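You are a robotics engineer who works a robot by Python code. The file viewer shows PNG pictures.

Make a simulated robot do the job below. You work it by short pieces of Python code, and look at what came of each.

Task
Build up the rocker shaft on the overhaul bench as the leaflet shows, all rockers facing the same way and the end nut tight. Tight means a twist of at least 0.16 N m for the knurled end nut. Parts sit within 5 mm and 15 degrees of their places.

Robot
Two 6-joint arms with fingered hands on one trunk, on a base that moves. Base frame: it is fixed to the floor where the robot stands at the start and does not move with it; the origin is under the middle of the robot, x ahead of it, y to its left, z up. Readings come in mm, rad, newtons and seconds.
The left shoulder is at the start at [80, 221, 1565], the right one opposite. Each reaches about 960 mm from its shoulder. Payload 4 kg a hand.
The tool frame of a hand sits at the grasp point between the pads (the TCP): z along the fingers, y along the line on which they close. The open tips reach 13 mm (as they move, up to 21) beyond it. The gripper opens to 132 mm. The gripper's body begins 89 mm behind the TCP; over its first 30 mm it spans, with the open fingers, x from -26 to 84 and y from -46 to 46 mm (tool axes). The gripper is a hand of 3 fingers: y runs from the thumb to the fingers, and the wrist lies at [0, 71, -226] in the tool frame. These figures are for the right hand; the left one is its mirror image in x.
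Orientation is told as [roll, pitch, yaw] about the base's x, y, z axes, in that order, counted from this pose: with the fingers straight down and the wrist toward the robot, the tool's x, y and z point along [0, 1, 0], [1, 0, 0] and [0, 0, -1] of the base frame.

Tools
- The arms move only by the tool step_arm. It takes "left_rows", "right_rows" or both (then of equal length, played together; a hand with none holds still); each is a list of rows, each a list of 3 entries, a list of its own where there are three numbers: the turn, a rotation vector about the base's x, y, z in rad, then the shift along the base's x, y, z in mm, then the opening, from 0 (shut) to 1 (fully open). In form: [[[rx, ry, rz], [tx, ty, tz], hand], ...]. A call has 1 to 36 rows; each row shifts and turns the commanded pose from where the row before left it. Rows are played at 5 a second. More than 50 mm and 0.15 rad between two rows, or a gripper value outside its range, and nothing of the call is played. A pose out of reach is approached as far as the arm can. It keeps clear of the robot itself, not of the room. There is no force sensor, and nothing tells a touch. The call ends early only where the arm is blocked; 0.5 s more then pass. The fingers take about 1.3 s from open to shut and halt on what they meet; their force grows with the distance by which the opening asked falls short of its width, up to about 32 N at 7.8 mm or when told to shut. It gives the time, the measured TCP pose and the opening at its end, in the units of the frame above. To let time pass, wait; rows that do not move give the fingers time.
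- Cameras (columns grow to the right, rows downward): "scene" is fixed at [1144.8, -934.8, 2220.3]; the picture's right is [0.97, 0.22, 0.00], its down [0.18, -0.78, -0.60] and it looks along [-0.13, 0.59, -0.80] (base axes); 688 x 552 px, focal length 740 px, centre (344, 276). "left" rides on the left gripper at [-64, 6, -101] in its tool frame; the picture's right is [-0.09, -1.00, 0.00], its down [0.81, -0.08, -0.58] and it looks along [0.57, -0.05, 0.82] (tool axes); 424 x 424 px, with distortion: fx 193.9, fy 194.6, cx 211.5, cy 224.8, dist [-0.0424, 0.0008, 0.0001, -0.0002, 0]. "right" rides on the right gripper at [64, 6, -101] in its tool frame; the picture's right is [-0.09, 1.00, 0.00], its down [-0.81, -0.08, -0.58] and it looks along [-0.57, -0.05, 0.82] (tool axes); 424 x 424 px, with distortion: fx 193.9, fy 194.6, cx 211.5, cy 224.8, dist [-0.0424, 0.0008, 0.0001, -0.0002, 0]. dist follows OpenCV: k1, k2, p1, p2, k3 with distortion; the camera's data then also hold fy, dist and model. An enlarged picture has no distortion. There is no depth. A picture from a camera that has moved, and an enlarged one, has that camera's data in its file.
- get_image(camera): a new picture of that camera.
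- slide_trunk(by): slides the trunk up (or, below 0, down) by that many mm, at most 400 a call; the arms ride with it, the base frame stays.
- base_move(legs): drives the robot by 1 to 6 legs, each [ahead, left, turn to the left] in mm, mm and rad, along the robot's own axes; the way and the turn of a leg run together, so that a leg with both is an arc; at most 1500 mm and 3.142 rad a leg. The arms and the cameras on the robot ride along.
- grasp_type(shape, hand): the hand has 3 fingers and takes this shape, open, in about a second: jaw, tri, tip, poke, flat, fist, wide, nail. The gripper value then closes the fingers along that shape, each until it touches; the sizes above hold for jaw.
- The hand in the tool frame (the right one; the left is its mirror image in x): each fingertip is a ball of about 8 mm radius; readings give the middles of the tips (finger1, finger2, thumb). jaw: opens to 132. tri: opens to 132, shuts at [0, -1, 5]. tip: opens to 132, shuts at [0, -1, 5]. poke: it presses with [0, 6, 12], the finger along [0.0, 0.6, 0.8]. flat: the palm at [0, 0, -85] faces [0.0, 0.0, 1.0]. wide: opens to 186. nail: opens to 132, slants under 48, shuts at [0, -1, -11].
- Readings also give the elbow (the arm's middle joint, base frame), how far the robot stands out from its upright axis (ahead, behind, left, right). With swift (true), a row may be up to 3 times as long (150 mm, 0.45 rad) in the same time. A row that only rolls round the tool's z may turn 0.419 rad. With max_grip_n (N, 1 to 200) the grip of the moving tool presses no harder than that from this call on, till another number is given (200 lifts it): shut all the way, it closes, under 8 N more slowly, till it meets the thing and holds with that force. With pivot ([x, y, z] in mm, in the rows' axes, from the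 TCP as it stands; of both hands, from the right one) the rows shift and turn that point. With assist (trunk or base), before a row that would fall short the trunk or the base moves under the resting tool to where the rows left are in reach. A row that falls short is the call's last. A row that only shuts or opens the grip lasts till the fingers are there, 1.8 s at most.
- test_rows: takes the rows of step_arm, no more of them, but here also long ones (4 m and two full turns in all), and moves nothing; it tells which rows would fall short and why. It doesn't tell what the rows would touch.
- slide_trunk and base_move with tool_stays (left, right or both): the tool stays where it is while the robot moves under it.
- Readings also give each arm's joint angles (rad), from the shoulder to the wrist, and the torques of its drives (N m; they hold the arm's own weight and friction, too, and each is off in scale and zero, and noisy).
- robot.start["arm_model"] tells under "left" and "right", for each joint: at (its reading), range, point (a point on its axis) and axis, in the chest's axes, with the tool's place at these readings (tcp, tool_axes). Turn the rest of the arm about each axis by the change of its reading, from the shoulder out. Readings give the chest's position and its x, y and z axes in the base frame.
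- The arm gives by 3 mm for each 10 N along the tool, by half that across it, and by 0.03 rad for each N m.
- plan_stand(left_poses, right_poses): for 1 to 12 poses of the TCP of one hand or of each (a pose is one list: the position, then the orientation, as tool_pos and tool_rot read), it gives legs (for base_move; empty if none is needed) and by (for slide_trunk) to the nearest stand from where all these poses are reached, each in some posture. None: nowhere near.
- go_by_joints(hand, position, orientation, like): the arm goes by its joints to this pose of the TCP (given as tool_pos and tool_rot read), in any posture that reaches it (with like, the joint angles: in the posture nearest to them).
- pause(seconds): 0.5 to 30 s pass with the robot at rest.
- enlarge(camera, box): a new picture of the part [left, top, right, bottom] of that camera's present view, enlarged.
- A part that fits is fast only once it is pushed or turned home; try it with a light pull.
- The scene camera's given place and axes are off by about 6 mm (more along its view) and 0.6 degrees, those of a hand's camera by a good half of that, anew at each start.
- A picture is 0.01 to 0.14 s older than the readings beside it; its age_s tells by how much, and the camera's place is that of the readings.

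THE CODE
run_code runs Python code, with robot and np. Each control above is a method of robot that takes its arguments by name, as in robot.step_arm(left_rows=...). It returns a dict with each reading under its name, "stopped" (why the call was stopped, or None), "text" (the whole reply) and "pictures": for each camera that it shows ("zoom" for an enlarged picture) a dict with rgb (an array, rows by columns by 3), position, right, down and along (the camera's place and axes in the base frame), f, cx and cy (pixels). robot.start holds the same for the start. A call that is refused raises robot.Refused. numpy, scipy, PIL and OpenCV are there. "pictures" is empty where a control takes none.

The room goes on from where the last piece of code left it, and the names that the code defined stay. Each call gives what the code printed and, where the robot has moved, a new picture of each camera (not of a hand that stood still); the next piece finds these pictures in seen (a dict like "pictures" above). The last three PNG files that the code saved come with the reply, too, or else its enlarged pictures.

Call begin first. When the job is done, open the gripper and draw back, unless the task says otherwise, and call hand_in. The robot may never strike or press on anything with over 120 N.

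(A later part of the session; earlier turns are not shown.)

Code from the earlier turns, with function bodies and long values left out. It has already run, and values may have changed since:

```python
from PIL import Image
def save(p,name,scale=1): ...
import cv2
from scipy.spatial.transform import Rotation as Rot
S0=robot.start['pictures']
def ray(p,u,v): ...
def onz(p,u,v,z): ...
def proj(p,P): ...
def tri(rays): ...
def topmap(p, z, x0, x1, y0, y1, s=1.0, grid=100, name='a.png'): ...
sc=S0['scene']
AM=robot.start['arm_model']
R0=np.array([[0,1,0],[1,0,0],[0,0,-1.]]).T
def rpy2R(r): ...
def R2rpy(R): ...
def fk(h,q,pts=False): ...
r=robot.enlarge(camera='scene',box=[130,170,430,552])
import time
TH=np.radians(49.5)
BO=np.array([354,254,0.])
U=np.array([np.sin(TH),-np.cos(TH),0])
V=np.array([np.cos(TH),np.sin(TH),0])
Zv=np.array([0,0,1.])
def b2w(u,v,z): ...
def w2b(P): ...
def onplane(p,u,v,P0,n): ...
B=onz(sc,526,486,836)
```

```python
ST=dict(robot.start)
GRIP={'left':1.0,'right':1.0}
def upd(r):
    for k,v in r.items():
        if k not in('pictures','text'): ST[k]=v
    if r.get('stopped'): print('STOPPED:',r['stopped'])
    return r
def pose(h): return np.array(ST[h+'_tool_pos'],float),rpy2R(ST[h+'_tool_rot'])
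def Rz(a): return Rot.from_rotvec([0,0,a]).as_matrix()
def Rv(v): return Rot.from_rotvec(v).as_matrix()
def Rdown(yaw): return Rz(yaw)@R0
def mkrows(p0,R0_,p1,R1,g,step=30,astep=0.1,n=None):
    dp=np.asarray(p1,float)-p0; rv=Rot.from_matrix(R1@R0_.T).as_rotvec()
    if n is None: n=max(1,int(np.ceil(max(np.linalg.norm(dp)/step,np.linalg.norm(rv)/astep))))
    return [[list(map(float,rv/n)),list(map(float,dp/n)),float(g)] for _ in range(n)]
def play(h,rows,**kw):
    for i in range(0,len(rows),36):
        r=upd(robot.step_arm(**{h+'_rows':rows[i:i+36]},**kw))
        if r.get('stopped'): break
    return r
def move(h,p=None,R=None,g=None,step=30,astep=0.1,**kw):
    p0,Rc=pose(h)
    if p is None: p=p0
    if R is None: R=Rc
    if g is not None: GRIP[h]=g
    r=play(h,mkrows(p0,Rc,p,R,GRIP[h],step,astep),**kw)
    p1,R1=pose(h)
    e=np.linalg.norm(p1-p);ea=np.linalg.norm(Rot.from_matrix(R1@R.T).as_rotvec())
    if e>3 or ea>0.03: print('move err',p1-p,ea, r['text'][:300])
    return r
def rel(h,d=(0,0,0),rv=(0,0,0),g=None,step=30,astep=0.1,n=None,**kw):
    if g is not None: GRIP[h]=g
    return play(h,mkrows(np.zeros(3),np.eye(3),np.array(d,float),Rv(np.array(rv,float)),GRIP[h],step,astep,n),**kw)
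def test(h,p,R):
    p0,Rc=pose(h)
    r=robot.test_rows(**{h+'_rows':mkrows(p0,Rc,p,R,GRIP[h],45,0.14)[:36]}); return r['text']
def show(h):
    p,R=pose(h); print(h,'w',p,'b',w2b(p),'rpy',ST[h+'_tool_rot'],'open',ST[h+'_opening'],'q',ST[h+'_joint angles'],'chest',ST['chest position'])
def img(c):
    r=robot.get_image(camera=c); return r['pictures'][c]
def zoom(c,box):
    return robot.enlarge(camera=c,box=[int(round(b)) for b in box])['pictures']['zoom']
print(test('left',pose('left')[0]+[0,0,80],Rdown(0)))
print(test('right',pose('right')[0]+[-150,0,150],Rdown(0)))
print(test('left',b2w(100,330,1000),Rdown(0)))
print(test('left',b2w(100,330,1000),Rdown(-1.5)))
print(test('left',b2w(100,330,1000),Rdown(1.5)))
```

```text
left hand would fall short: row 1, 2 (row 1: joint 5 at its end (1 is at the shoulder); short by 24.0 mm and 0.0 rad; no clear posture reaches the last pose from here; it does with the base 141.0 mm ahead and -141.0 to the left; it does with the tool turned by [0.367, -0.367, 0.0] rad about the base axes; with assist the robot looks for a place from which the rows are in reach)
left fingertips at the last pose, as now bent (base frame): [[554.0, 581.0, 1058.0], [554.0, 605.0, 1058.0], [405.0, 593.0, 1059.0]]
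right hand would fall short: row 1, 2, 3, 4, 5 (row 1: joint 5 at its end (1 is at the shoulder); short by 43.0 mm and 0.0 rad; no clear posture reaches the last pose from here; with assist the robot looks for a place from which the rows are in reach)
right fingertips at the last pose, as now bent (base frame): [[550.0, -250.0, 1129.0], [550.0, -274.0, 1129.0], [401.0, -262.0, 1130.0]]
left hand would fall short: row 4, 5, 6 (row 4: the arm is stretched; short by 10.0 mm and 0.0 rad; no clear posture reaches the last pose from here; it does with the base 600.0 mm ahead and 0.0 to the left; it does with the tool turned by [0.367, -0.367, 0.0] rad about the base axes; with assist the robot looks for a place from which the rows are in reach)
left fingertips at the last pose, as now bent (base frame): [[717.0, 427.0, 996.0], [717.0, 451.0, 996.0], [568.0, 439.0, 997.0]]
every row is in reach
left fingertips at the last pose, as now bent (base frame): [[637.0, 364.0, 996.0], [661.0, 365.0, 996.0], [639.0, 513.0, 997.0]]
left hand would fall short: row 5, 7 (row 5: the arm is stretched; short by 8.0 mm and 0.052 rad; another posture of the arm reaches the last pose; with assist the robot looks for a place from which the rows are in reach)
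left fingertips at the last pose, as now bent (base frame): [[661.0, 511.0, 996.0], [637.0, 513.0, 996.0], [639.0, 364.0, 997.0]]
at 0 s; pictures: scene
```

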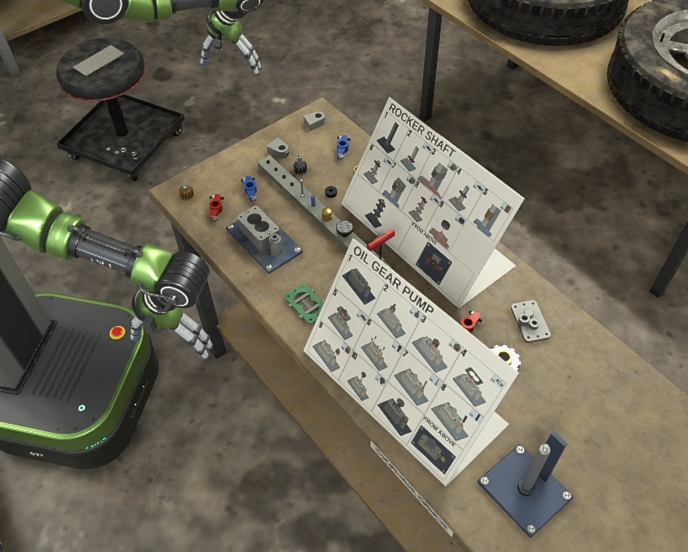

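```python
JI=[0,1,3,4,5,6]
def _rod(a,t):
    K=np.array([[0,-a[2],a[1]],[a[2],0,-a[0]],[-a[1],a[0],0]]);return np.eye(3)+np.sin(t)*K+(1-np.cos(t))*K@K
_M={h:dict(ax=[np.array(a)/max(np.linalg.norm(a),1e-9) for a in AM[h]['axis']],pt=np.array(AM[h]['point']),at=np.array(AM[h]['at']),tcp=np.array(AM[h]['tcp']),T=np.array(AM[h]['tool_axes']).T,rng=np.array(AM[h]['range'])) for h in AM}
def fk(h,q,pts=False):
    m=_M[h];R=np.eye(3);t=np.zeros(3);P=[];A=[]
    for i in range(7):
        a=m['ax'][i];p=m['pt'][i]
        P.append(R@p+t);A.append(R@a)
        if i==2: continue
        Ri=_rod(a,q[i]-m['at'][i]);t=R@(p-Ri@p)+t;R=R@Ri
    pos=R@m['tcp']+t;Rt=R@m['T']
    return (pos,Rt,np.array(P),np.array(A)) if pts else (pos,Rt)
def ik(h,p,R,q0,it=40):
    q=np.array(q0,float)
    for _ in range(it):
        pos,Rt,P,A=fk(h,q,True)
        e=np.r_[(p-pos)/300,Rot.from_matrix(R@Rt.T).as_rotvec()]
        if np.linalg.norm(e)<1e-4: return q,True
        J=np.array([np.r_[np.cross(A[i],pos-P[i])/300,A[i]] for i in JI]).T
        dq=J.T@np.linalg.solve(J@J.T+1e-4*np.eye(6),e)
        dq*=min(1,0.5/np.abs(dq).max())
        q[JI]+=dq; q[3]=max(q[3],0.01)
    return q,False
def wrap(a): return (a+np.pi)%(2*np.pi)-np.pi
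def margin(h,q):
    r=_M[h]['rng'];return min(min(q[i]-r[i,0],r[i,1]-q[i]) for i in JI)
def iks(h,p,R):
    # both wrist branches, chest frame
    s=1 if h=='left' else -1
    w=p+R@np.array([0,71,-226]);a=np.arctan2(w[1]-s*221,w[0]-75)*s
    q,ok=ik(h,p,R,[a,0.5,0,1.2,0,-1.0,0])
    if not ok:
        q,ok=ik(h,p,R,[a,0.5,0,1.2,1.5,-1.0,1.5])
        if not ok: return []
    q=wrap(q);q2=q.copy();q2[4]=wrap(q[4]+np.pi);q2[5]=-q[5];q2[6]=wrap(q[6]+np.pi)
    q2,ok2=ik(h,p,R,q2)
    out=[q]+([wrap(q2)] if ok2 else [])
    return sorted(out,key=lambda q:q[5])
for dz in(-550,-700):
  for d in (400,550,700):
    print('dz',dz,'d',d)
    for yaw in range(-180,180,30):
        L=iks('left',np.array([d,221,dz]),Rdown(np.radians(yaw)))
        print('  ',yaw,[(np.round(q[JI],2).tolist(),round(margin('left',q),2)) for q in L])
```

```text
dz -550 d 400
   -180 [([0.0, -0.34, 2.14, 0.0, -1.11, 3.14], np.float64(-0.13)), ([0.01, -0.34, 2.14, -3.14, 1.1, -0.01], np.float64(-0.27))]
   -150 [([-0.13, -0.3, 2.11, -0.42, -1.25, -2.47], np.float64(0.45)), ([-0.13, -0.3, 2.11, 2.72, 1.25, 0.67], np.float64(0.14))]
   -120 [([-0.2, -0.22, 2.04, -0.66, -1.57, -1.98], np.float64(0.44)), ([-0.2, -0.22, 2.04, 2.49, 1.57, 1.17], np.float64(0.38))]
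   -90 [([-0.21, -0.12, 1.95, -0.73, -1.91, -1.58], np.float64(0.1)), ([-0.21, -0.12, 1.95, 2.42, 1.91, 1.56], np.float64(0.1))]
   -60 [([-0.17, -0.04, 1.86, -0.66, -2.2, -1.18], np.float64(-0.2)), ([-0.17, -0.04, 1.86, 2.48, 2.2, 1.96], np.float64(-0.2))]
   -30 [([-0.09, 0.02, 1.8, -0.43, -2.43, -0.67], np.float64(-0.42)), ([-0.09, 0.02, 1.8, 2.72, 2.43, 2.47], np.float64(-0.42))]
   0 [([0.0, 0.04, 1.77, -0.0, -2.52, -0.0], np.float64(-0.51)), ([0.0, 0.04, 1.77, 3.14, 2.52, 3.14], np.float64(-0.51))]
   30 [([0.09, 0.02, 1.8, 0.42, -2.43, 0.67], np.float64(-0.42)), ([0.09, 0.02, 1.8, -2.72, 2.43, -2.48], np.float64(-0.42))]
   60 [([0.17, -0.04, 1.86, 0.66, -2.21, 1.18], np.float64(-0.2)), ([0.17, -0.04, 1.86, -2.48, 2.21, -1.97], np.float64(-0.2))]
   90 [([0.22, -0.12, 1.95, 0.73, -1.91, 1.58], np.float64(0.1)), ([0.22, -0.12, 1.95, -2.41, 1.91, -1.56], np.float64(0.1))]
   120 [([0.21, -0.22, 2.04, 0.66, -1.57, 1.97], np.float64(0.43)), ([0.21, -0.22, 2.04, -2.48, 1.57, -1.17], np.float64(0.38))]
   150 [([0.14, -0.3, 2.11, 0.43, -1.26, 2.46], np.float64(0.45)), ([0.14, -0.3, 2.11, -2.71, 1.26, -0.68], np.float64(0.15))]
dz -550 d 550
   -180 [([0.0, 0.07, 1.75, 0.0, -1.12, 3.14], np.float64(-0.14)), ([0.0, 0.07, 1.75, -3.14, 1.12, -0.0], np.float64(-0.28))]
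   -150 [([-0.08, 0.09, 1.71, -0.4, -1.23, -2.51], np.float64(0.49)), ([-0.08, 0.09, 1.71, 2.74, 1.23, 0.63], np.float64(0.12))]
   -120 [([-0.14, 0.17, 1.62, -0.64, -1.5, -2.01], np.float64(0.51)), ([-0.14, 0.17, 1.62, 2.5, 1.5, 1.13], np.float64(0.36))]
   -90 [([-0.15, 0.27, 1.49, -0.71, -1.81, -1.58], np.float64(0.2)), ([-0.15, 0.27, 1.49, 2.43, 1.81, 1.56], np.float64(0.2))]
   -60 [([-0.12, 0.36, 1.35, -0.63, -2.08, -1.14], np.float64(-0.08)), ([-0.12, 0.36, 1.35, 2.51, 2.08, 2.0], np.float64(-0.08))]
   -30 [([-0.06, 0.43, 1.24, -0.39, -2.28, -0.62], np.float64(-0.28)), ([-0.06, 0.43, 1.24, 2.76, 2.28, 2.52], np.float64(-0.28))]
   0 [([0.0, 0.46, 1.2, -0.0, -2.36, -0.0], np.float64(-0.35)), ([0.0, 0.46, 1.2, 3.14, 2.36, 3.14], np.float64(-0.35))]
   30 [([0.07, 0.44, 1.24, 0.38, -2.28, 0.62], np.float64(-0.28)), ([0.07, 0.44, 1.24, -2.76, 2.29, -2.52], np.float64(-0.28))]
   60 [([0.12, 0.37, 1.34, 0.63, -2.09, 1.14], np.float64(-0.08)), ([0.12, 0.36, 1.35, -2.51, 2.09, -2.0], np.float64(-0.08))]
   90 [([0.15, 0.27, 1.48, 0.71, -1.81, 1.58], np.float64(0.2)), ([0.15, 0.27, 1.48, -2.43, 1.81, -1.56], np.float64(0.2))]
   120 [([0.14, 0.17, 1.62, 0.64, -1.5, 2.0], np.float64(0.5)), ([0.14, 0.17, 1.62, -2.5, 1.5, -1.14], np.float64(0.36))]
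   150 [([0.09, 0.09, 1.71, 0.4, -1.24, 2.51], np.float64(0.49)), ([0.09, 0.09, 1.71, -2.74, 1.24, -0.63], np.float64(0.12))]
dz -550 d 700
   -180 [([0.0, 0.49, 1.15, 0.0, -0.95, 3.14], np.float64(-0.14)), ([0.0, 0.49, 1.15, -3.14, 0.95, -0.0], np.float64(-0.28))]
   -150 [([-0.06, 0.52, 1.1, -0.42, -1.05, -2.45], np.float64(0.55)), ([-0.06, 0.52, 1.1, 2.72, 1.05, 0.69], np.float64(0.14))]
   -120 [([-0.1, 0.63, 0.92, -0.66, -1.29, -1.89], np.float64(0.72)), ([-0.1, 0.63, 0.92, 2.49, 1.29, 1.25], np.float64(0.38))]
   -90 [([-0.11, 0.81, 0.59, -0.69, -1.51, -1.38], np.float64(0.49)), ([-0.11, 0.81, 0.59, 2.45, 1.51, 1.76], np.float64(0.41))]
   -60 []
   -30 []
   0 []
   30 []
   60 []
   90 [([0.11, 0.81, 0.59, 0.69, -1.51, 1.37], np.float64(0.49)), ([0.11, 0.81, 0.59, -2.45, 1.51, -1.77], np.float64(0.42))]
   120 [([0.11, 0.63, 0.92, 0.66, -1.29, 1.89], np.float64(0.72)), ([0.11, 0.63, 0.92, -2.48, 1.29, -1.26], np.float64(0.38))]
   150 [([0.07, 0.52, 1.09, 0.42, -1.05, 2.45], np.float64(0.55)), ([0.07, 0.52, 1.1, -2.72, 1.05, -0.69], np.float64(0.14))]
dz -700 d 400
   -180 [([0.0, -0.3, 1.67, 0.01, -0.67, 3.13], np.float64(-0.13)), ([0.0, -0.3, 1.67, -3.14, 0.67, -0.01], np.float64(-0.27))]
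   -150 [([-0.13, -0.27, 1.64, -0.54, -0.87, -2.24], np.float64(0.76)), ([-0.13, -0.27, 1.64, 2.6, 0.86, 0.9], np.float64(0.26))]
   -120 [([-0.21, -0.19, 1.58, -0.7, -1.23, -1.7], np.float64(0.78)), ([-0.21, -0.19, 1.58, 2.44, 1.23, 1.44], np.float64(0.42))]
   -90 [([-0.21, -0.1, 1.49, -0.68, -1.57, -1.29], np.float64(0.44)), ([-0.21, -0.1, 1.49, 2.46, 1.57, 1.85], np.float64(0.4))]
   -60 [([-0.17, -0.01, 1.39, -0.54, -1.84, -0.9], np.float64(0.17)), ([-0.17, -0.01, 1.39, 2.6, 1.84, 2.24], np.float64(0.17))]
   -30 [([-0.09, 0.05, 1.32, -0.3, -2.01, -0.47], np.float64(-0.0)), ([-0.09, 0.05, 1.32, 2.84, 2.01, 2.67], np.float64(-0.0))]
   0 [([0.0, 0.08, 1.29, -0.0, -2.07, -0.0], np.float64(-0.06)), ([0.0, 0.08, 1.29, 3.14, 2.07, 3.14], np.float64(-0.28))]
   30 [([0.09, 0.06, 1.32, 0.3, -2.01, 0.47], np.float64(-0.0)), ([0.09, 0.06, 1.32, -2.84, 2.01, -2.67], np.float64(-0.0))]
   60 [([0.17, -0.01, 1.39, 0.54, -1.84, 0.9], np.float64(0.17)), ([0.17, -0.01, 1.39, -2.6, 1.84, -2.24], np.float64(0.17))]
   90 [([0.22, -0.1, 1.48, 0.68, -1.57, 1.29], np.float64(0.44)), ([0.22, -0.1, 1.48, -2.46, 1.57, -1.85], np.float64(0.4))]
   120 [([0.21, -0.19, 1.58, 0.71, -1.23, 1.69], np.float64(0.78)), ([0.21, -0.19, 1.58, -2.44, 1.23, -1.45], np.float64(0.43))]
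   150 [([0.14, -0.27, 1.64, 0.54, -0.87, 2.23], np.float64(0.77)), ([0.14, -0.27, 1.64, -2.6, 0.87, -0.91], np.float64(0.26))]
dz -700 d 550
   -180 [([0.0, 0.1, 1.26, 0.0, -0.67, 3.14], np.float64(-0.13)), ([0.0, 0.1, 1.26, -3.14, 0.67, -0.0], np.float64(-0.28))]
   -150 [([-0.08, 0.13, 1.22, -0.52, -0.83, -2.28], np.float64(0.72)), ([-0.08, 0.13, 1.22, 2.62, 0.83, 0.86], np.float64(0.24))]
   -120 [([-0.14, 0.22, 1.11, -0.71, -1.14, -1.71], np.float64(0.87)), ([-0.14, 0.22, 1.11, 2.43, 1.14, 1.43], np.float64(0.43))]
   -90 [([-0.15, 0.35, 0.93, -0.7, -1.44, -1.27], np.float64(0.57)), ([-0.15, 0.35, 0.93, 2.45, 1.44, 1.87], np.float64(0.42))]
   -60 [([-0.12, 0.49, 0.7, -0.54, -1.64, -0.84], np.float64(0.36)), ([-0.12, 0.49, 0.7, 2.6, 1.64, 2.3], np.float64(0.26))]
   -30 [([-0.06, 0.65, 0.41, -0.29, -1.7, -0.4], np.float64(0.31)), ([-0.06, 0.65, 0.42, 2.85, 1.7, 2.74], np.float64(0.01))]
   0 []
   30 [([0.07, 0.65, 0.41, 0.29, -1.7, 0.4], np.float64(0.31)), ([0.07, 0.65, 0.41, -2.85, 1.7, -2.74], np.float64(0.01))]
   60 [([0.12, 0.49, 0.69, 0.54, -1.64, 0.84], np.float64(0.36)), ([0.12, 0.49, 0.69, -2.6, 1.64, -2.3], np.float64(0.26))]
   90 [([0.15, 0.35, 0.92, 0.7, -1.44, 1.27], np.float64(0.57)), ([0.15, 0.35, 0.93, -2.45, 1.44, -1.87], np.float64(0.42))]
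   120 [([0.14, 0.22, 1.1, 0.72, -1.14, 1.71], np.float64(0.86)), ([0.14, 0.22, 1.11, -2.43, 1.14, -1.43], np.float64(0.44))]
   150 [([0.09, 0.13, 1.22, 0.52, -0.83, 2.28], np.float64(0.73)), ([0.09, 0.13, 1.22, -2.62, 0.83, -0.87], np.float64(0.25))]
dz -700 d 700
   -180 []
   -150 []
   -120 []
   -90 []
   -60 []
   -30 []
   0 []
   30 []
   60 []
   90 []
   120 []
   150 []
at 0 s; pictures: none, as the robot has not moved
```

```python
move('right',R=Rdown(1.75)); move('right',p=[500,-261,1080]); show('right')
move('left',R=Rdown(-1.2)); show('left')
print(test('left',b2w(40,330,1000),Rdown(-1.4)))
move('left',b2w(40,330,1000),Rdown(-1.4)); show('left')
```

```text
move err [-4.6 -1.6  2.4] 0.005914810091343744 time: 5.0
left_tool_pos: [481.2, 594.6, 981.6]
left_tool_rot: [-0.002, 0.001, 0.0]
left_opening: 131.8
left_shape: jaw
left_fingertips: [[-11.8, 73.8, 5.9], [12.0, 74.4, 5.5], [-0.2, -74.4, 3.8]]
left_joint angles: [0.672, 0.689, 0.0, 0.726, -0.445, -1.958, -0.726]
left_joint torques: [2.15, 30.02, 
right w [ 500.3 -259.3 1079.6] b [ 444.609 -295.302 1079.6  ] rpy [-0.001, -0.005, 1.747] open 131.9 q [-0.07, 0.112, 0.0, 1.894, -0.717, -1.833, -1.934] chest [4.6, 1.3, 1565.2]
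left w [479.9 595.1 982.5] b [-125.792  341.14   982.5  ] rpy [0.0, -0.001, -1.198] open 131.8 q [0.625, 0.396, 0.0, 1.215, -0.677, -1.44, -1.791] chest [4.4, 0.9, 1565.2]
every row is in reach
left fingertips at the last pose, as now bent (base frame): [[599.0, 402.0, 995.0], [623.0, 407.0, 995.0], [586.0, 551.0, 996.0]]
left w [ 599.4  477.  1000.3] b [  41.777  328.945 1000.3  ] rpy [-0.001, 0.005, -1.4] open 131.8 q [0.337, 0.511, 0.0, 1.087, -0.695, -1.485, -1.714] chest [4.0, 0.8, 1563.4]
at 12 s; pictures: scene, right, left
```

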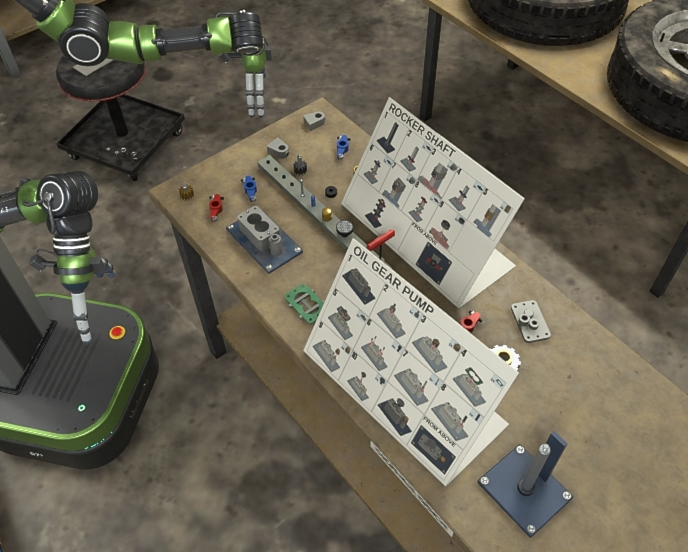

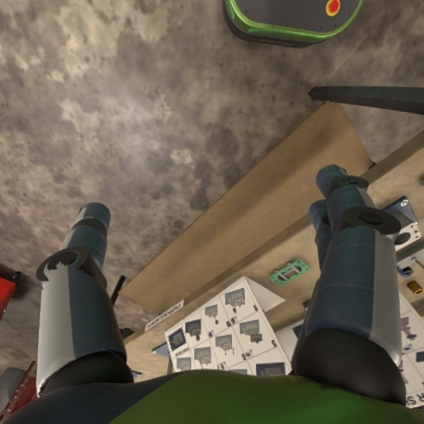

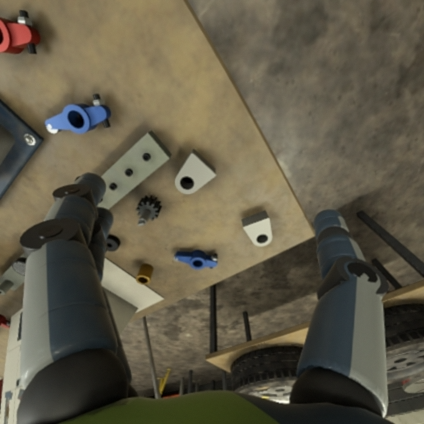

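```python
def boxat(p,P,half):
    uv=proj(p,P); d=(np.asarray(P)-p['position'])@p['along']; r=half*p['f']/d
    H,W=p['rgb'].shape[:2]
    b=[max(0,uv[0]-r),max(0,uv[1]-r),min(W,uv[0]+r),min(H,uv[1]+r)]
    return b
def look(c,P,half,p=None):
    if p is None: p=img(c)
    return zoom(c,boxat(p,P,half))
def tile(ims,name,cols=3,size=None):
    ims=[np.asarray(i['rgb'] if isinstance(i,dict) else i).astype(np.uint8) for i in ims]
    if size: ims=[cv2.resize(i,(int(i.shape[1]*size/i.shape[0]),size),interpolation=cv2.INTER_CUBIC) for i in ims]
    H=max(i.shape[0] for i in ims);W=max(i.shape[1] for i in ims)
    rows=(len(ims)+cols-1)//cols
    o=np.zeros((rows*H,min(cols,len(ims))*W,3),np.uint8)
    for k,i in enumerate(ims): o[k//cols*H:k//cols*H+i.shape[0],k%cols*W:k%cols*W+i.shape[1]]=i
    Image.fromarray(o).save(name)
ims=[];ims2=[]
move('right',p=[500,-261,1080],R=Rdown(1.75+0.0))
for sh in ['jaw','tri','tip','nail']:
    upd(robot.grasp_type(shape=sh,hand='right'))
    for g in (0.5,0.25):
        rel('right',g=g); print(sh,g,ST['right_opening'],ST['right_fingertips'])
    ims.append(img('right')); ims2.append(look('scene',pose('right')[0]+[0,0,60],110))
    GRIP['right']=1
upd(robot.grasp_type(shape='jaw',hand='right'))
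tile(ims,'a.png',2);tile(ims2,'b.png',2)
```

```text
jaw 0.5 65.2 [[12.2, 41.3, 4.8], [-11.7, 41.1, 4.9], [-0.3, -42.3, 3.6]]
jaw 0.25 29.3 [[12.6, 20.1, 4.1], [-12.4, 20.1, 3.7], [-0.7, -18.4, 1.5]]
tri 0.5 64.6 [[12.8, 39.5, 5.1], [-11.5, 39.9, 4.7], [0.2, -41.5, 3.6]]
tri 0.25 34.0 [[12.3, 24.0, 5.8], [-12.7, 23.7, 4.6], [-0.2, -26.4, 4.4]]
tip 0.5 65.3 [[12.4, 39.7, 4.9], [-11.6, 39.9, 5.2], [0.2, -42.9, 3.3]]
tip 0.25 33.5 [[11.8, 23.8, 4.7], [-11.6, 24.6, 6.4], [0.3, -25.4, 2.3]]
nail 0.5 66.4 [[13.0, 40.1, 1.9], [-11.9, 40.6, 2.6], [0.0, -41.7, 0.0]]
nail 0.25 33.5 [[12.1, 24.1, -11.7], [-11.9, 24.5, -11.1], [-0.1, -25.2, -12.3]]
at 31 s; pictures: scene, a.png, b.png
```

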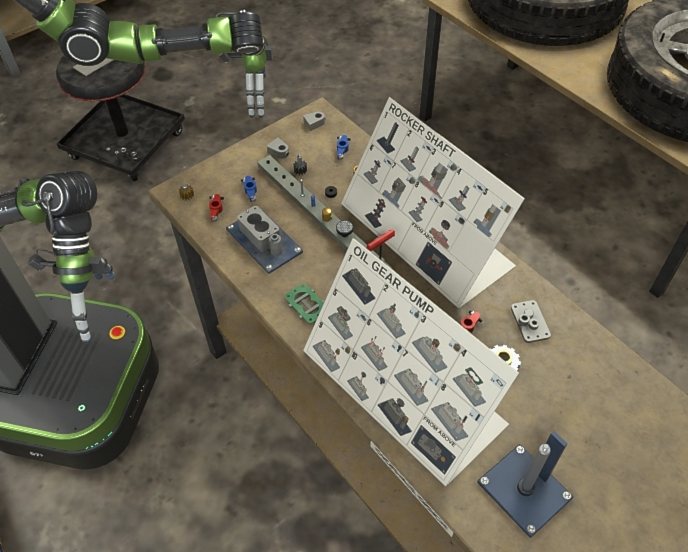

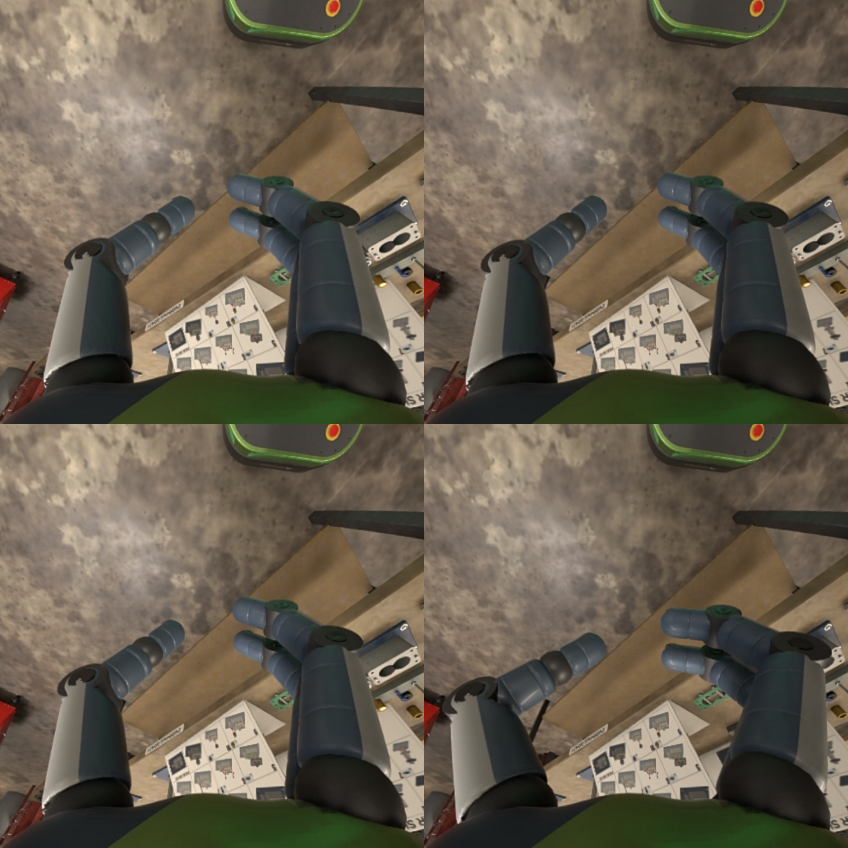

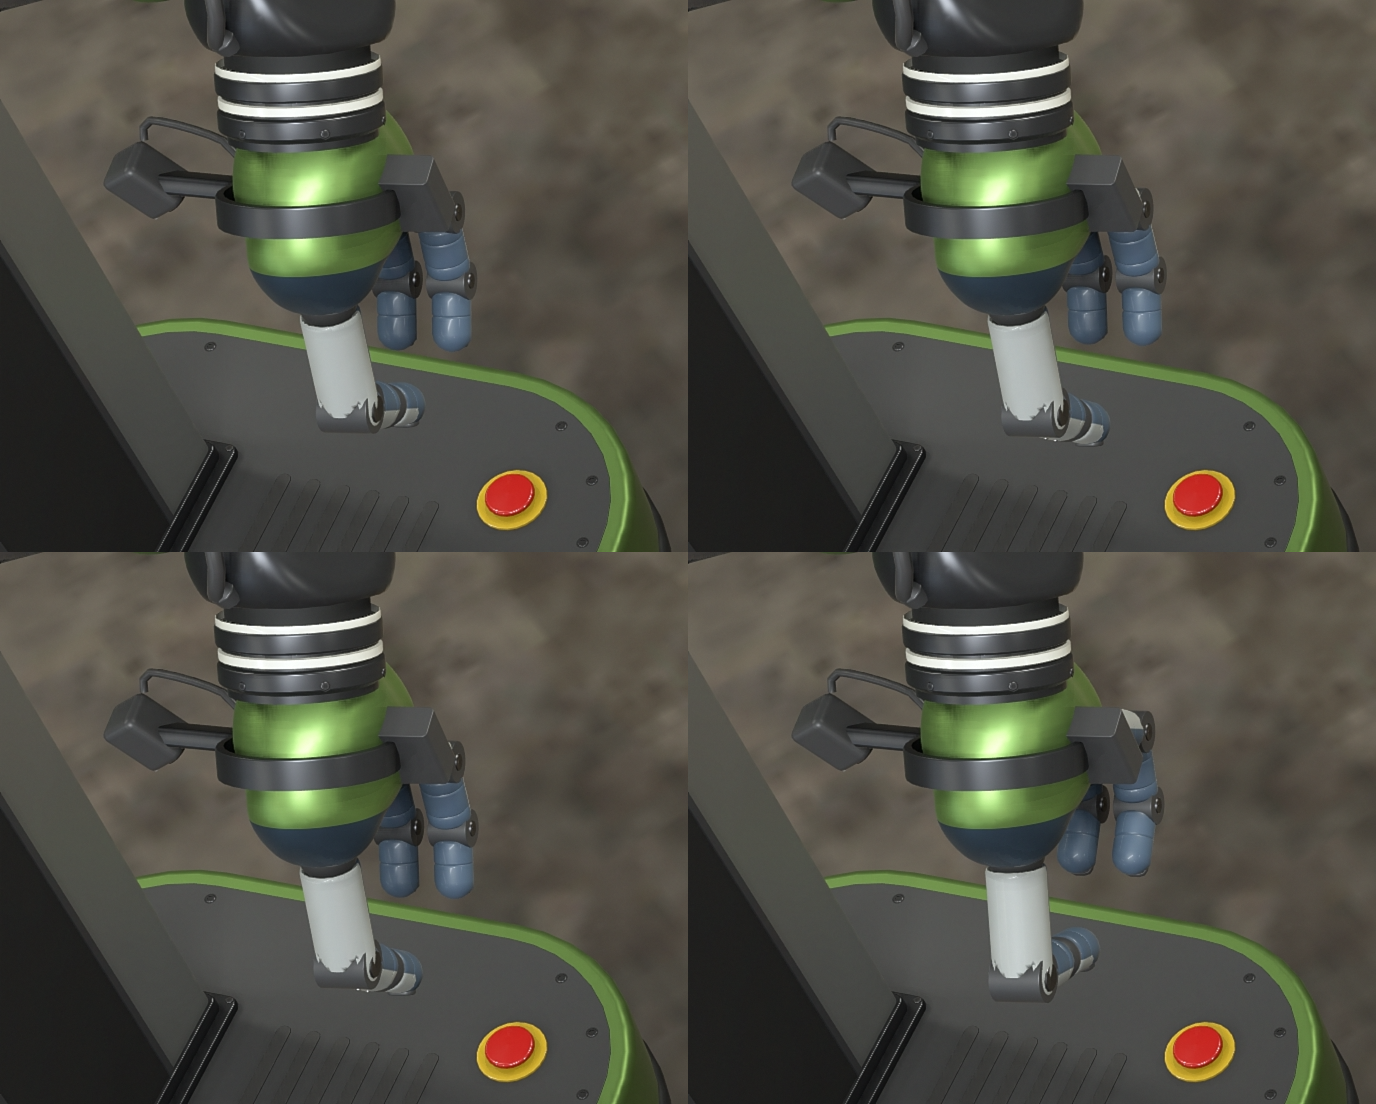

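```python
GRIP['right']=1.0
def hires(c,k=3,box=(0,0,424,424),n=None):
    # stitch enlargements into one pinhole picture
    base=img(c); f=base['f']*k
    x0,y0,x1,y1=box; w=424/k
    nx=int(np.ceil((x1-x0)/(w*0.86)));ny=int(np.ceil((y1-y0)/(w*0.86)))
    zs=[]
    for j in range(ny):
        for i in range(nx):
            a=x0+(x1-x0-w)*(i/(nx-1) if nx>1 else .5);b=y0+(y1-y0-w)*(j/(ny-1) if ny>1 else .5)
            zs.append(zoom(c,[a,b,a+w,b+w]))
    return base,zs
t=time.time()
base,zs=hires('left',2)
print(time.time()-t,len(zs))
for z in zs[:4]: print({a:b for a,b in z.items() if a!='rgb'},z['rgb'].shape)
print({a:b for a,b in base.items() if a!='rgb'})
tile([look('left',b2w(*q),60,base) for q in [(95,353,840),(160,211,840),(180,494,840),(53,505,840),(284,466,840),(288,375,830)]],'a.png',3)
```

```text
5.159425497055054 9
{'position': array([ 537.1,  460.3, 1102.9]), 'right': array([-0.26 ,  0.966,  0.005]), 'down': array([0.79 , 0.21 , 0.575]), 'along': array([ 0.555,  0.153, -0.818]), 'f': 334.8, 'cx': 421.8, 'cy': 446.0, 'age_s': 0.041} (424, 424, 3)
{'position': array([ 537.1,  460.3, 1102.9]), 'right': array([-0.26 ,  0.966,  0.005]), 'down': array([0.79 , 0.21 , 0.575]), 'along': array([ 0.555,  0.153, -0.818]), 'f': 356.6, 'cx': 210.6, 'cy': 447.4, 'age_s': 0.041} (424, 424, 3)
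{'position': array([ 537.1,  460.3, 1102.9]), 'right': array([-0.26 ,  0.966,  0.005]), 'down': array([0.79 , 0.21 , 0.575]), 'along': array([ 0.555,  0.153, -0.818]), 'f': 333.7, 'cx': -0.1, 'cy': 445.9, 'age_s': 0.041} (424, 424, 3)
{'position': array([ 537.1,  460.3, 1102.9]), 'right': array([-0.26 ,  0.966,  0.005]), 'down': array([0.79 , 0.21 , 0.575]), 'along': array([ 0.555,  0.153, -0.818]), 'f': 359.3, 'cx': 423.0, 'cy': 238.2, 'age_s': 0.041} (424, 424, 3)
{'position': array([ 537.1,  460.3, 1102.9]), 'right': array([-0.26 ,  0.966,  0.005]), 'down': array([0.79 , 0.21 , 0.575]), 'along': array([ 0.555,  0.153, -0.818]), 'f': 193.9, 'cx': 211.5, 'cy': 224.8, 'fy': 194.6, 'dist': array([-0.042,  0.001,  0.   , -0.   ,  0.   ]), 'model': 'radial', 'age_s': 0.041}
at 31 s; pictures: a.png
```

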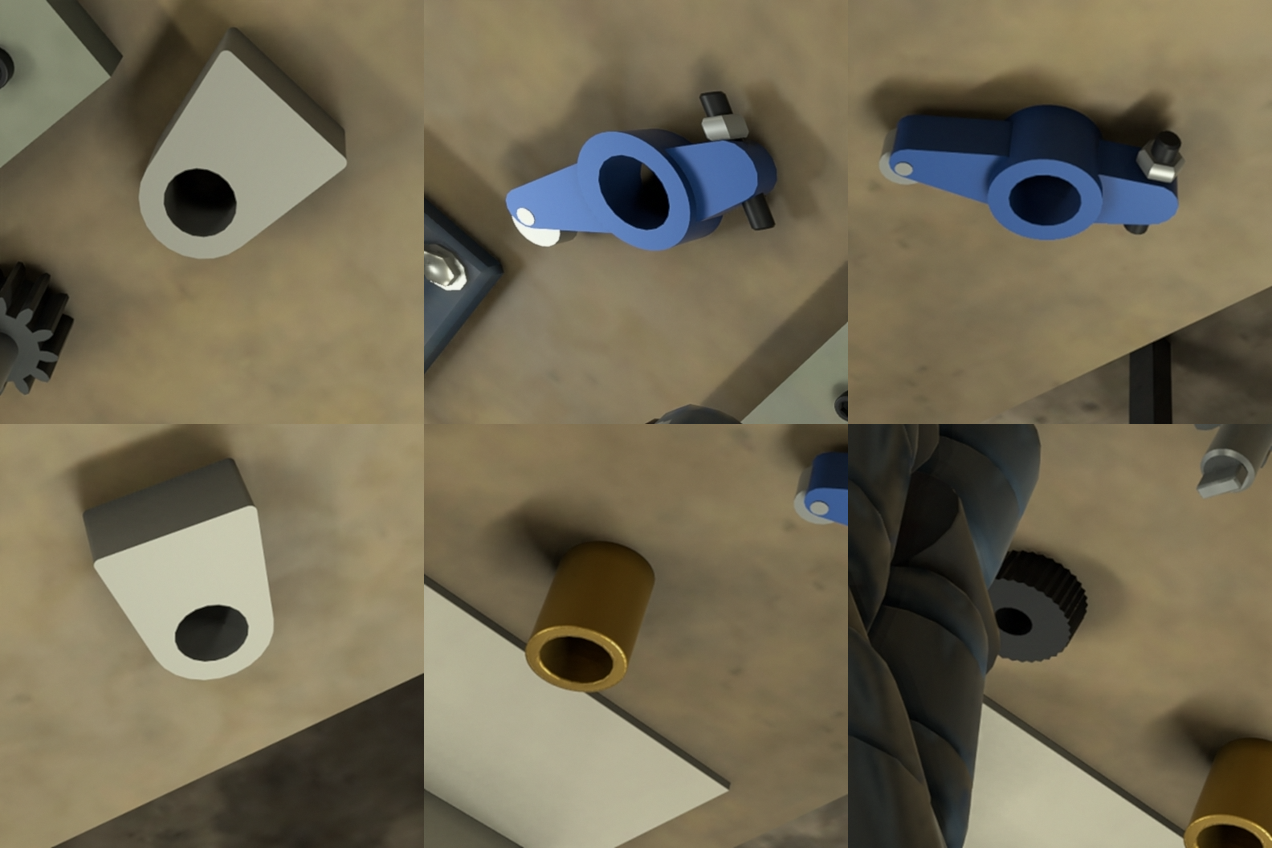

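```python
from scipy.ndimage import map_coordinates, gaussian_filter, gaussian_filter1d
from scipy.optimize import least_squares
def sample(p,P,sig=0.8):
    uv=proj(p,P); im=np.asarray(p['rgb']).astype(float)
    return np.stack([map_coordinates(gaussian_filter(im[...,c],sig),[uv[...,1]-PO,uv[...,0]-PO],order=1,mode='nearest') for c in range(3)],-1)
PO=0.0
def fitcircle(p,C,r,sr=3.0,n=(0,0,1),sign=0,iters=3,fixr=False,draw=None,arc=None):
    # circle in a plane; sign +1: brighter outside
    n=np.array(n,float);n/=np.linalg.norm(n)
    e1=np.cross([0,1,0],n) if abs(n[1])<0.9 else np.cross(n,[0,0,1]);e1/=np.linalg.norm(e1);e2=np.cross(n,e1)
    C=np.array(C,float)
    for it in range(iters):
        th=np.linspace(0,2*np.pi,72,endpoint=False) if arc is None else np.linspace(arc[0],arc[1],48)
        s=sr if it==0 else (max(sr*0.5,0.8) if it==1 else 0.7)
        rr=np.arange(max(r-s,0.3),r+s,0.05)
        D=np.cos(th)[:,None]*e1+np.sin(th)[:,None]*e2
        I=sample(p,C+D[:,None,:]*rr[None,:,None])
        G=gaussian_filter1d(I,2,axis=1,order=1,mode='nearest')
        g=np.linalg.norm(G,axis=-1) if sign==0 else sign*G.sum(-1)
        k=g.argmax(1);w=g.max(1)
        X=np.stack([np.cos(th)*rr[k],np.sin(th)*rr[k]],-1)
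        ok=(k>0)&(k<len(rr)-1)&(w>0.15*np.median(w))
        X=X[ok]
        if len(X)<10: return C,r,9,0
        # ransac
        best=None;rs=np.random.RandomState(0)
        for _ in range(150):
            q=X[rs.choice(len(X),3,replace=False)]
            try: s_=np.linalg.solve(np.c_[2*q,np.ones(3)],(q**2).sum(1))
            except Exception: continue
            c=s_[:2];r_=np.sqrt(s_[2]+c@c)
            if abs(r_-r)>(0.5 if fixr else 0.2*r+0.5): continue
            m=(np.abs(np.linalg.norm(X-c,axis=1)-r_)<0.25).sum()
            if best is None or m>best[0]: best=(m,c,r_)
        if best is None: return C,r,9,0
        Xi=X[np.abs(np.linalg.norm(X-best[1],axis=1)-best[2])<0.35]
        s_=least_squares(lambda a:np.linalg.norm(Xi-a[:2],axis=1)-a[2],np.r_[best[1],best[2]])
        Pts=C+Xi[:,:1]*e1+Xi[:,1:]*e2
        C=C+s_.x[0]*e1+s_.x[1]*e2;r=s_.x[2]
    if draw is not None:
        for q in proj(p,Pts): cv2.circle(draw,(int(round(q[0])),int(round(q[1]))),1,(0,255,0),-1)
    return C,r,float(np.sqrt(np.mean(s_.fun**2))),len(Xi)/len(th)
FE={'pedA':(b2w(95,353,845),9.7),'pedB':(b2w(53,505,845),9.7),'blue1':(b2w(160,211,845),9.7),'blue2':(b2w(180,494,845),9.7),'red1':(b2w(164,105,845),9.7),'spacer':(b2w(284,466,852),9.7)}
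VIEWS=[]
def grab(h,feats,half=32):
    base=img(h);v=dict(pose=pose(h),base=base,z={})
    for k,(C,r) in feats.items():
        uv=proj(base,C)
        if (C-base['position'])@base['along']>30 and 25<uv[0]<400 and 25<uv[1]<350: v['z'][k]=look(h,C,half,base)
    return v
VIEWS.append(grab('left',FE))
PS=[((60,330,950),-1.4,(0,0,0)),((60,330,950),-2.0,(0,0,0)),((60,330,950),-2.6,(0,0,0)),((100,450,960),-2.2,(0,0,0)),((100,400,960),-1.0,(0,0,0)),((100,300,980),-0.6,(0,0,0)),((100,220,960),-1.4,(0,0,0)),((100,330,960),-1.7,(0,0.35,0)),((40,330,980),-1.7,(0.3,0,0)),((40,330,980),-1.7,(0,-0.3,0))]
C_=np.array(ST['chest position'])
for b,y,t in PS:
    L=iks('left',b2w(*b)-C_,Rv(t)@Rdown(y)); print(b,y,[round(margin('left',q),2) for q in L], w2b(b2w(*b)+Rv(t)@Rdown(y)@[0,71,-226]))
```

```text
(60, 330, 950) -1.4 [np.float64(0.67), np.float64(0.44)] [ 114.616  284.634 1176.   ]
(60, 330, 950) -2.0 [np.float64(0.84), np.float64(0.29)] [  79.461  261.719 1176.   ]
(60, 330, 950) -2.6 [np.float64(0.03), np.float64(-0.17)] [  37.508  262.657 1176.   ]
(100, 450, 960) -2.2 [] [ 105.508  379.214 1186.   ]
(100, 400, 960) -1.0 [] [ 167.971  379.484 1186.   ]
(100, 300, 980) -0.6 [np.float64(0.28), np.float64(0.23)] [ 170.595  307.573 1206.   ]
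(100, 220, 960) -1.4 [np.float64(0.42), np.float64(0.42)] [ 154.616  174.634 1186.   ]
(100, 330, 960) -1.7 [] [ 198.12   321.209 1175.435]
(40, 330, 980) -1.7 [np.float64(0.76), np.float64(0.71)] [ 120.103  222.126 1175.099]
(40, 330, 980) -1.7 [np.float64(0.95), np.float64(0.29)] [  28.295  227.41  1193.203]
at 31 s; pictures: 073_zoom.png, 074_zoom.png, 075_zoom.png
```

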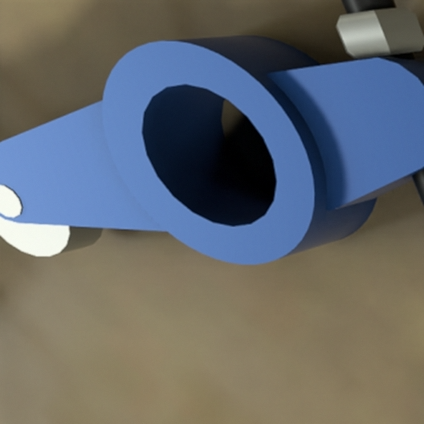

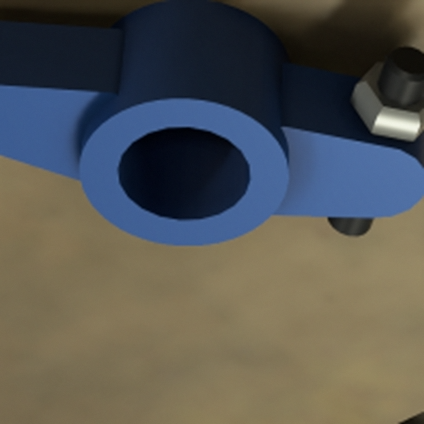

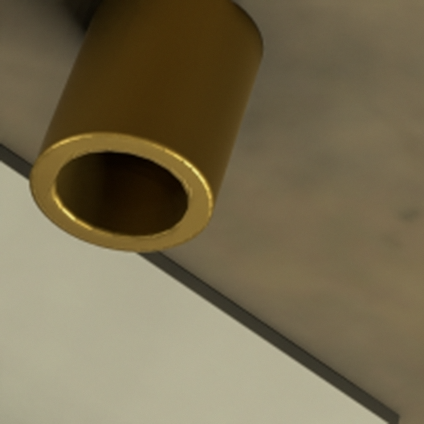

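```python
def coarse(p,C,r,sr=16,sign=1,n=(0,0,1),rs=(0,)):
    s=4.;n=np.array(n,float);n/=np.linalg.norm(n)
    e1=np.cross([0,1,0],n) if abs(n[1])<0.9 else np.cross(n,[0,0,1]);e1/=np.linalg.norm(e1);e2=np.cross(n,e1)
    L=sr+r+4;a=np.arange(-L,L+1e-6,1/s);A,B=np.meshgrid(a,a)
    I=np.log(sample(p,C+A[...,None]*e1+B[...,None]*e2).sum(-1)+40).astype(np.float32)
    best=None
    for dr in rs:
        m=int((r+dr+2)*s);k=np.arange(-m,m+1)/s;d=np.hypot(*np.meshgrid(k,k))-(r+dr)
        K=(d*np.exp(-d*d/(2*0.6**2))).astype(np.float32);K-=K.mean()*0;K[d>0]/=K[d>0].sum();K[d<0]/=-K[d<0].sum()
        Rr=sign*cv2.filter2D(I,-1,K);Rr[np.hypot(A,B)>sr]=-9
        i=np.unravel_index(Rr.argmax(),Rr.shape)
        if best is None or Rr[i]>best[0]: best=(Rr[i],C+A[i]*e1+B[i]*e2,r+dr)
    return best[1],best[2]
PS=[((60,330,950),-1.4,(0,0,0)),((60,330,950),-2.0,(0,0,0)),((40,330,950),-2.45,(0,0,0)),((40,330,980),-1.7,(0.3,0,0)),((40,330,980),-1.7,(0,-0.3,0)),((100,300,980),-0.6,(0,0,0)),((100,220,960),-1.4,(0,0,0)),((110,170,950),-2.0,(0,0,0)),((60,280,940),-1.1,(0,0,0))]
for b,y,t in PS:
    move('left',b2w(*b),Rv(t)@Rdown(y)); upd(robot.pause(seconds=0.5))
    VIEWS.append(grab('left',FE,36))
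ims=[]
for v in VIEWS:
    v['fit']={}
    for k,z in v['z'].items():
        C,r=coarse(z,FE[k][0],9.5,18,rs=(-.7,0,.7))
        d=np.asarray(z['rgb']).astype(np.uint8).copy()
        C,r,rms,fr=fitcircle(z,C,r,1.5,sign=1,draw=d)
        v['fit'][k]=(C,r,rms,fr);ims.append(cv2.resize(d,(170,170)))
        print(k,w2b(C),round(r,2),round(rms,2),round(fr,2))
tile(ims,'a.png',8)
```

```text
move err [-1.942  0.733 -3.2  ] 0.007875907561456553 time: 34.7
left_tool_pos: [612.0, 466.7, 946.8]
left_tool_rot: [0.005, 0.001, -2.006]
left_opening: 131.8
left_shape: jaw
left_fingertips: [[-11.8, 73.8, 5.9], [12.0, 74.4, 5.5], [-0.2, -74.4, 3.8]]
left_joint angles: [0.349, 0.436, 0.0, 1.052, -0.559, -1.023, -2.173]
left_joint torques: [2.08, 25.9
pedA [ 94.6   346.835 845.   ] 10.12 0.04 1.0
pedB [ 51.491 499.72  845.   ] 10.14 0.04 1.0
blue1 [153.568 205.429 845.   ] 10.01 0.04 1.0
blue2 [178.757 484.813 845.   ] 10.05 0.05 1.0
spacer [292.751 455.084 852.   ] 10.16 0.08 1.0
pedA [ 95.356 346.07  845.   ] 10.19 0.04 1.0
pedB [ 51.692 500.256 845.   ] 10.22 0.04 1.0
blue1 [154.852 203.652 845.   ] 10.04 0.04 1.0
blue2 [179.892 484.804 845.   ] 10.09 0.04 1.0
spacer [295.121 455.441 852.   ] 10.21 0.1 1.0
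pedA [ 95.533 346.293 845.   ] 10.1 0.04 1.0
pedB [ 52.218 499.296 845.   ] 10.14 0.05 0.71
blue1 [167.839 225.65  845.   ] 11.7 0.15 0.5
blue2 [179.232 484.424 845.   ] 10.03 0.05 1.0
spacer [293.992 454.813 852.   ] 10.11 0.13 0.96
pedA [ 96.459 347.864 845.   ] 10.1 0.04 1.0
pedB [ 53.218 500.869 845.   ] 10.15 0.04 1.0
blue1 [154.899 207.452 845.   ] 9.95 0.05 1.0
blue2 [198.56 491.39 845.  ] 10.77 0.17 0.54
red1 [166.178 122.071 845.   ] 8.75 0.17 0.47
spacer [295.659 456.677 852.   ] 10.11 0.13 0.85
pedA [ 94.835 346.218 845.   ] 10.07 0.04 1.0
pedB [ 51.791 498.994 845.   ] 10.13 0.05 1.0
blue2 [178.793 483.947 845.   ] 10.01 0.04 1.0
spacer [292.854 454.602 852.   ] 10.1 0.08 1.0
pedA [ 94.477 345.905 845.   ] 10.06 0.04 1.0
pedB [ 51.348 498.432 845.   ] 10.11 0.05 1.0
blue1 [152.847 205.059 845.   ] 9.93 0.05 1.0
blue2 [177.611 483.29  845.   ] 9.98 0.04 1.0
spacer [292.295 454.349 852.   ] 10.06 0.13 0.99
pedA [ 93.832 344.166 845.   ] 10.13 0.04 1.0
pedB [ 50.388 496.692 845.   ] 10.1 0.04 1.0
blue1 [154.343 202.167 845.   ] 10.03 0.04 1.0
blue2 [178.441 481.721 845.   ] 10.03 0.04 1.0
spacer [280.254 462.581 852.   ] 8.27 0.17 0.51
pedA [ 94.27 346.   845.  ] 10.14 0.04 1.0
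pedB [ 51.423 498.805 845.   ] 9.3 0.15 0.58
blue1 [154.271 203.276 845.   ] 10.03 0.04 1.0
blue2 [178.537 483.424 845.   ] 10.06 0.05 1.0
red1 [155.944  98.991 845.   ] 10.0 0.04 1.0
spacer [292.901 456.057 852.   ] 10.17 0.09 1.0
pedA [ 95.455 347.25  845.   ] 10.1 0.04 1.0
blue1 [155.2   204.539 845.   ] 10.0 0.04 1.0
blue2 [188.521 496.14  845.   ] 8.95 0.16 0.44
red1 [156.824 100.375 845.   ] 9.97 0.04 1.0
spacer [294.633 457.125 852.   ] 9.65 0.14 0.62
pedA [ 93.68 346.74 845.  ] 10.11 0.04 1.0
pedB [ 49.902 500.148 845.   ] 10.17 0.05 1.0
blue1 [153.262 204.668 845.   ] 9.99 0.05 1.0
blue2 [177.326 483.905 845.   ] 10.01 0.05 1.0
spacer [291.426 455.69  852.   ] 10.08 0.1 0.75
at 56 s; pictures: scene, left, a.png
```

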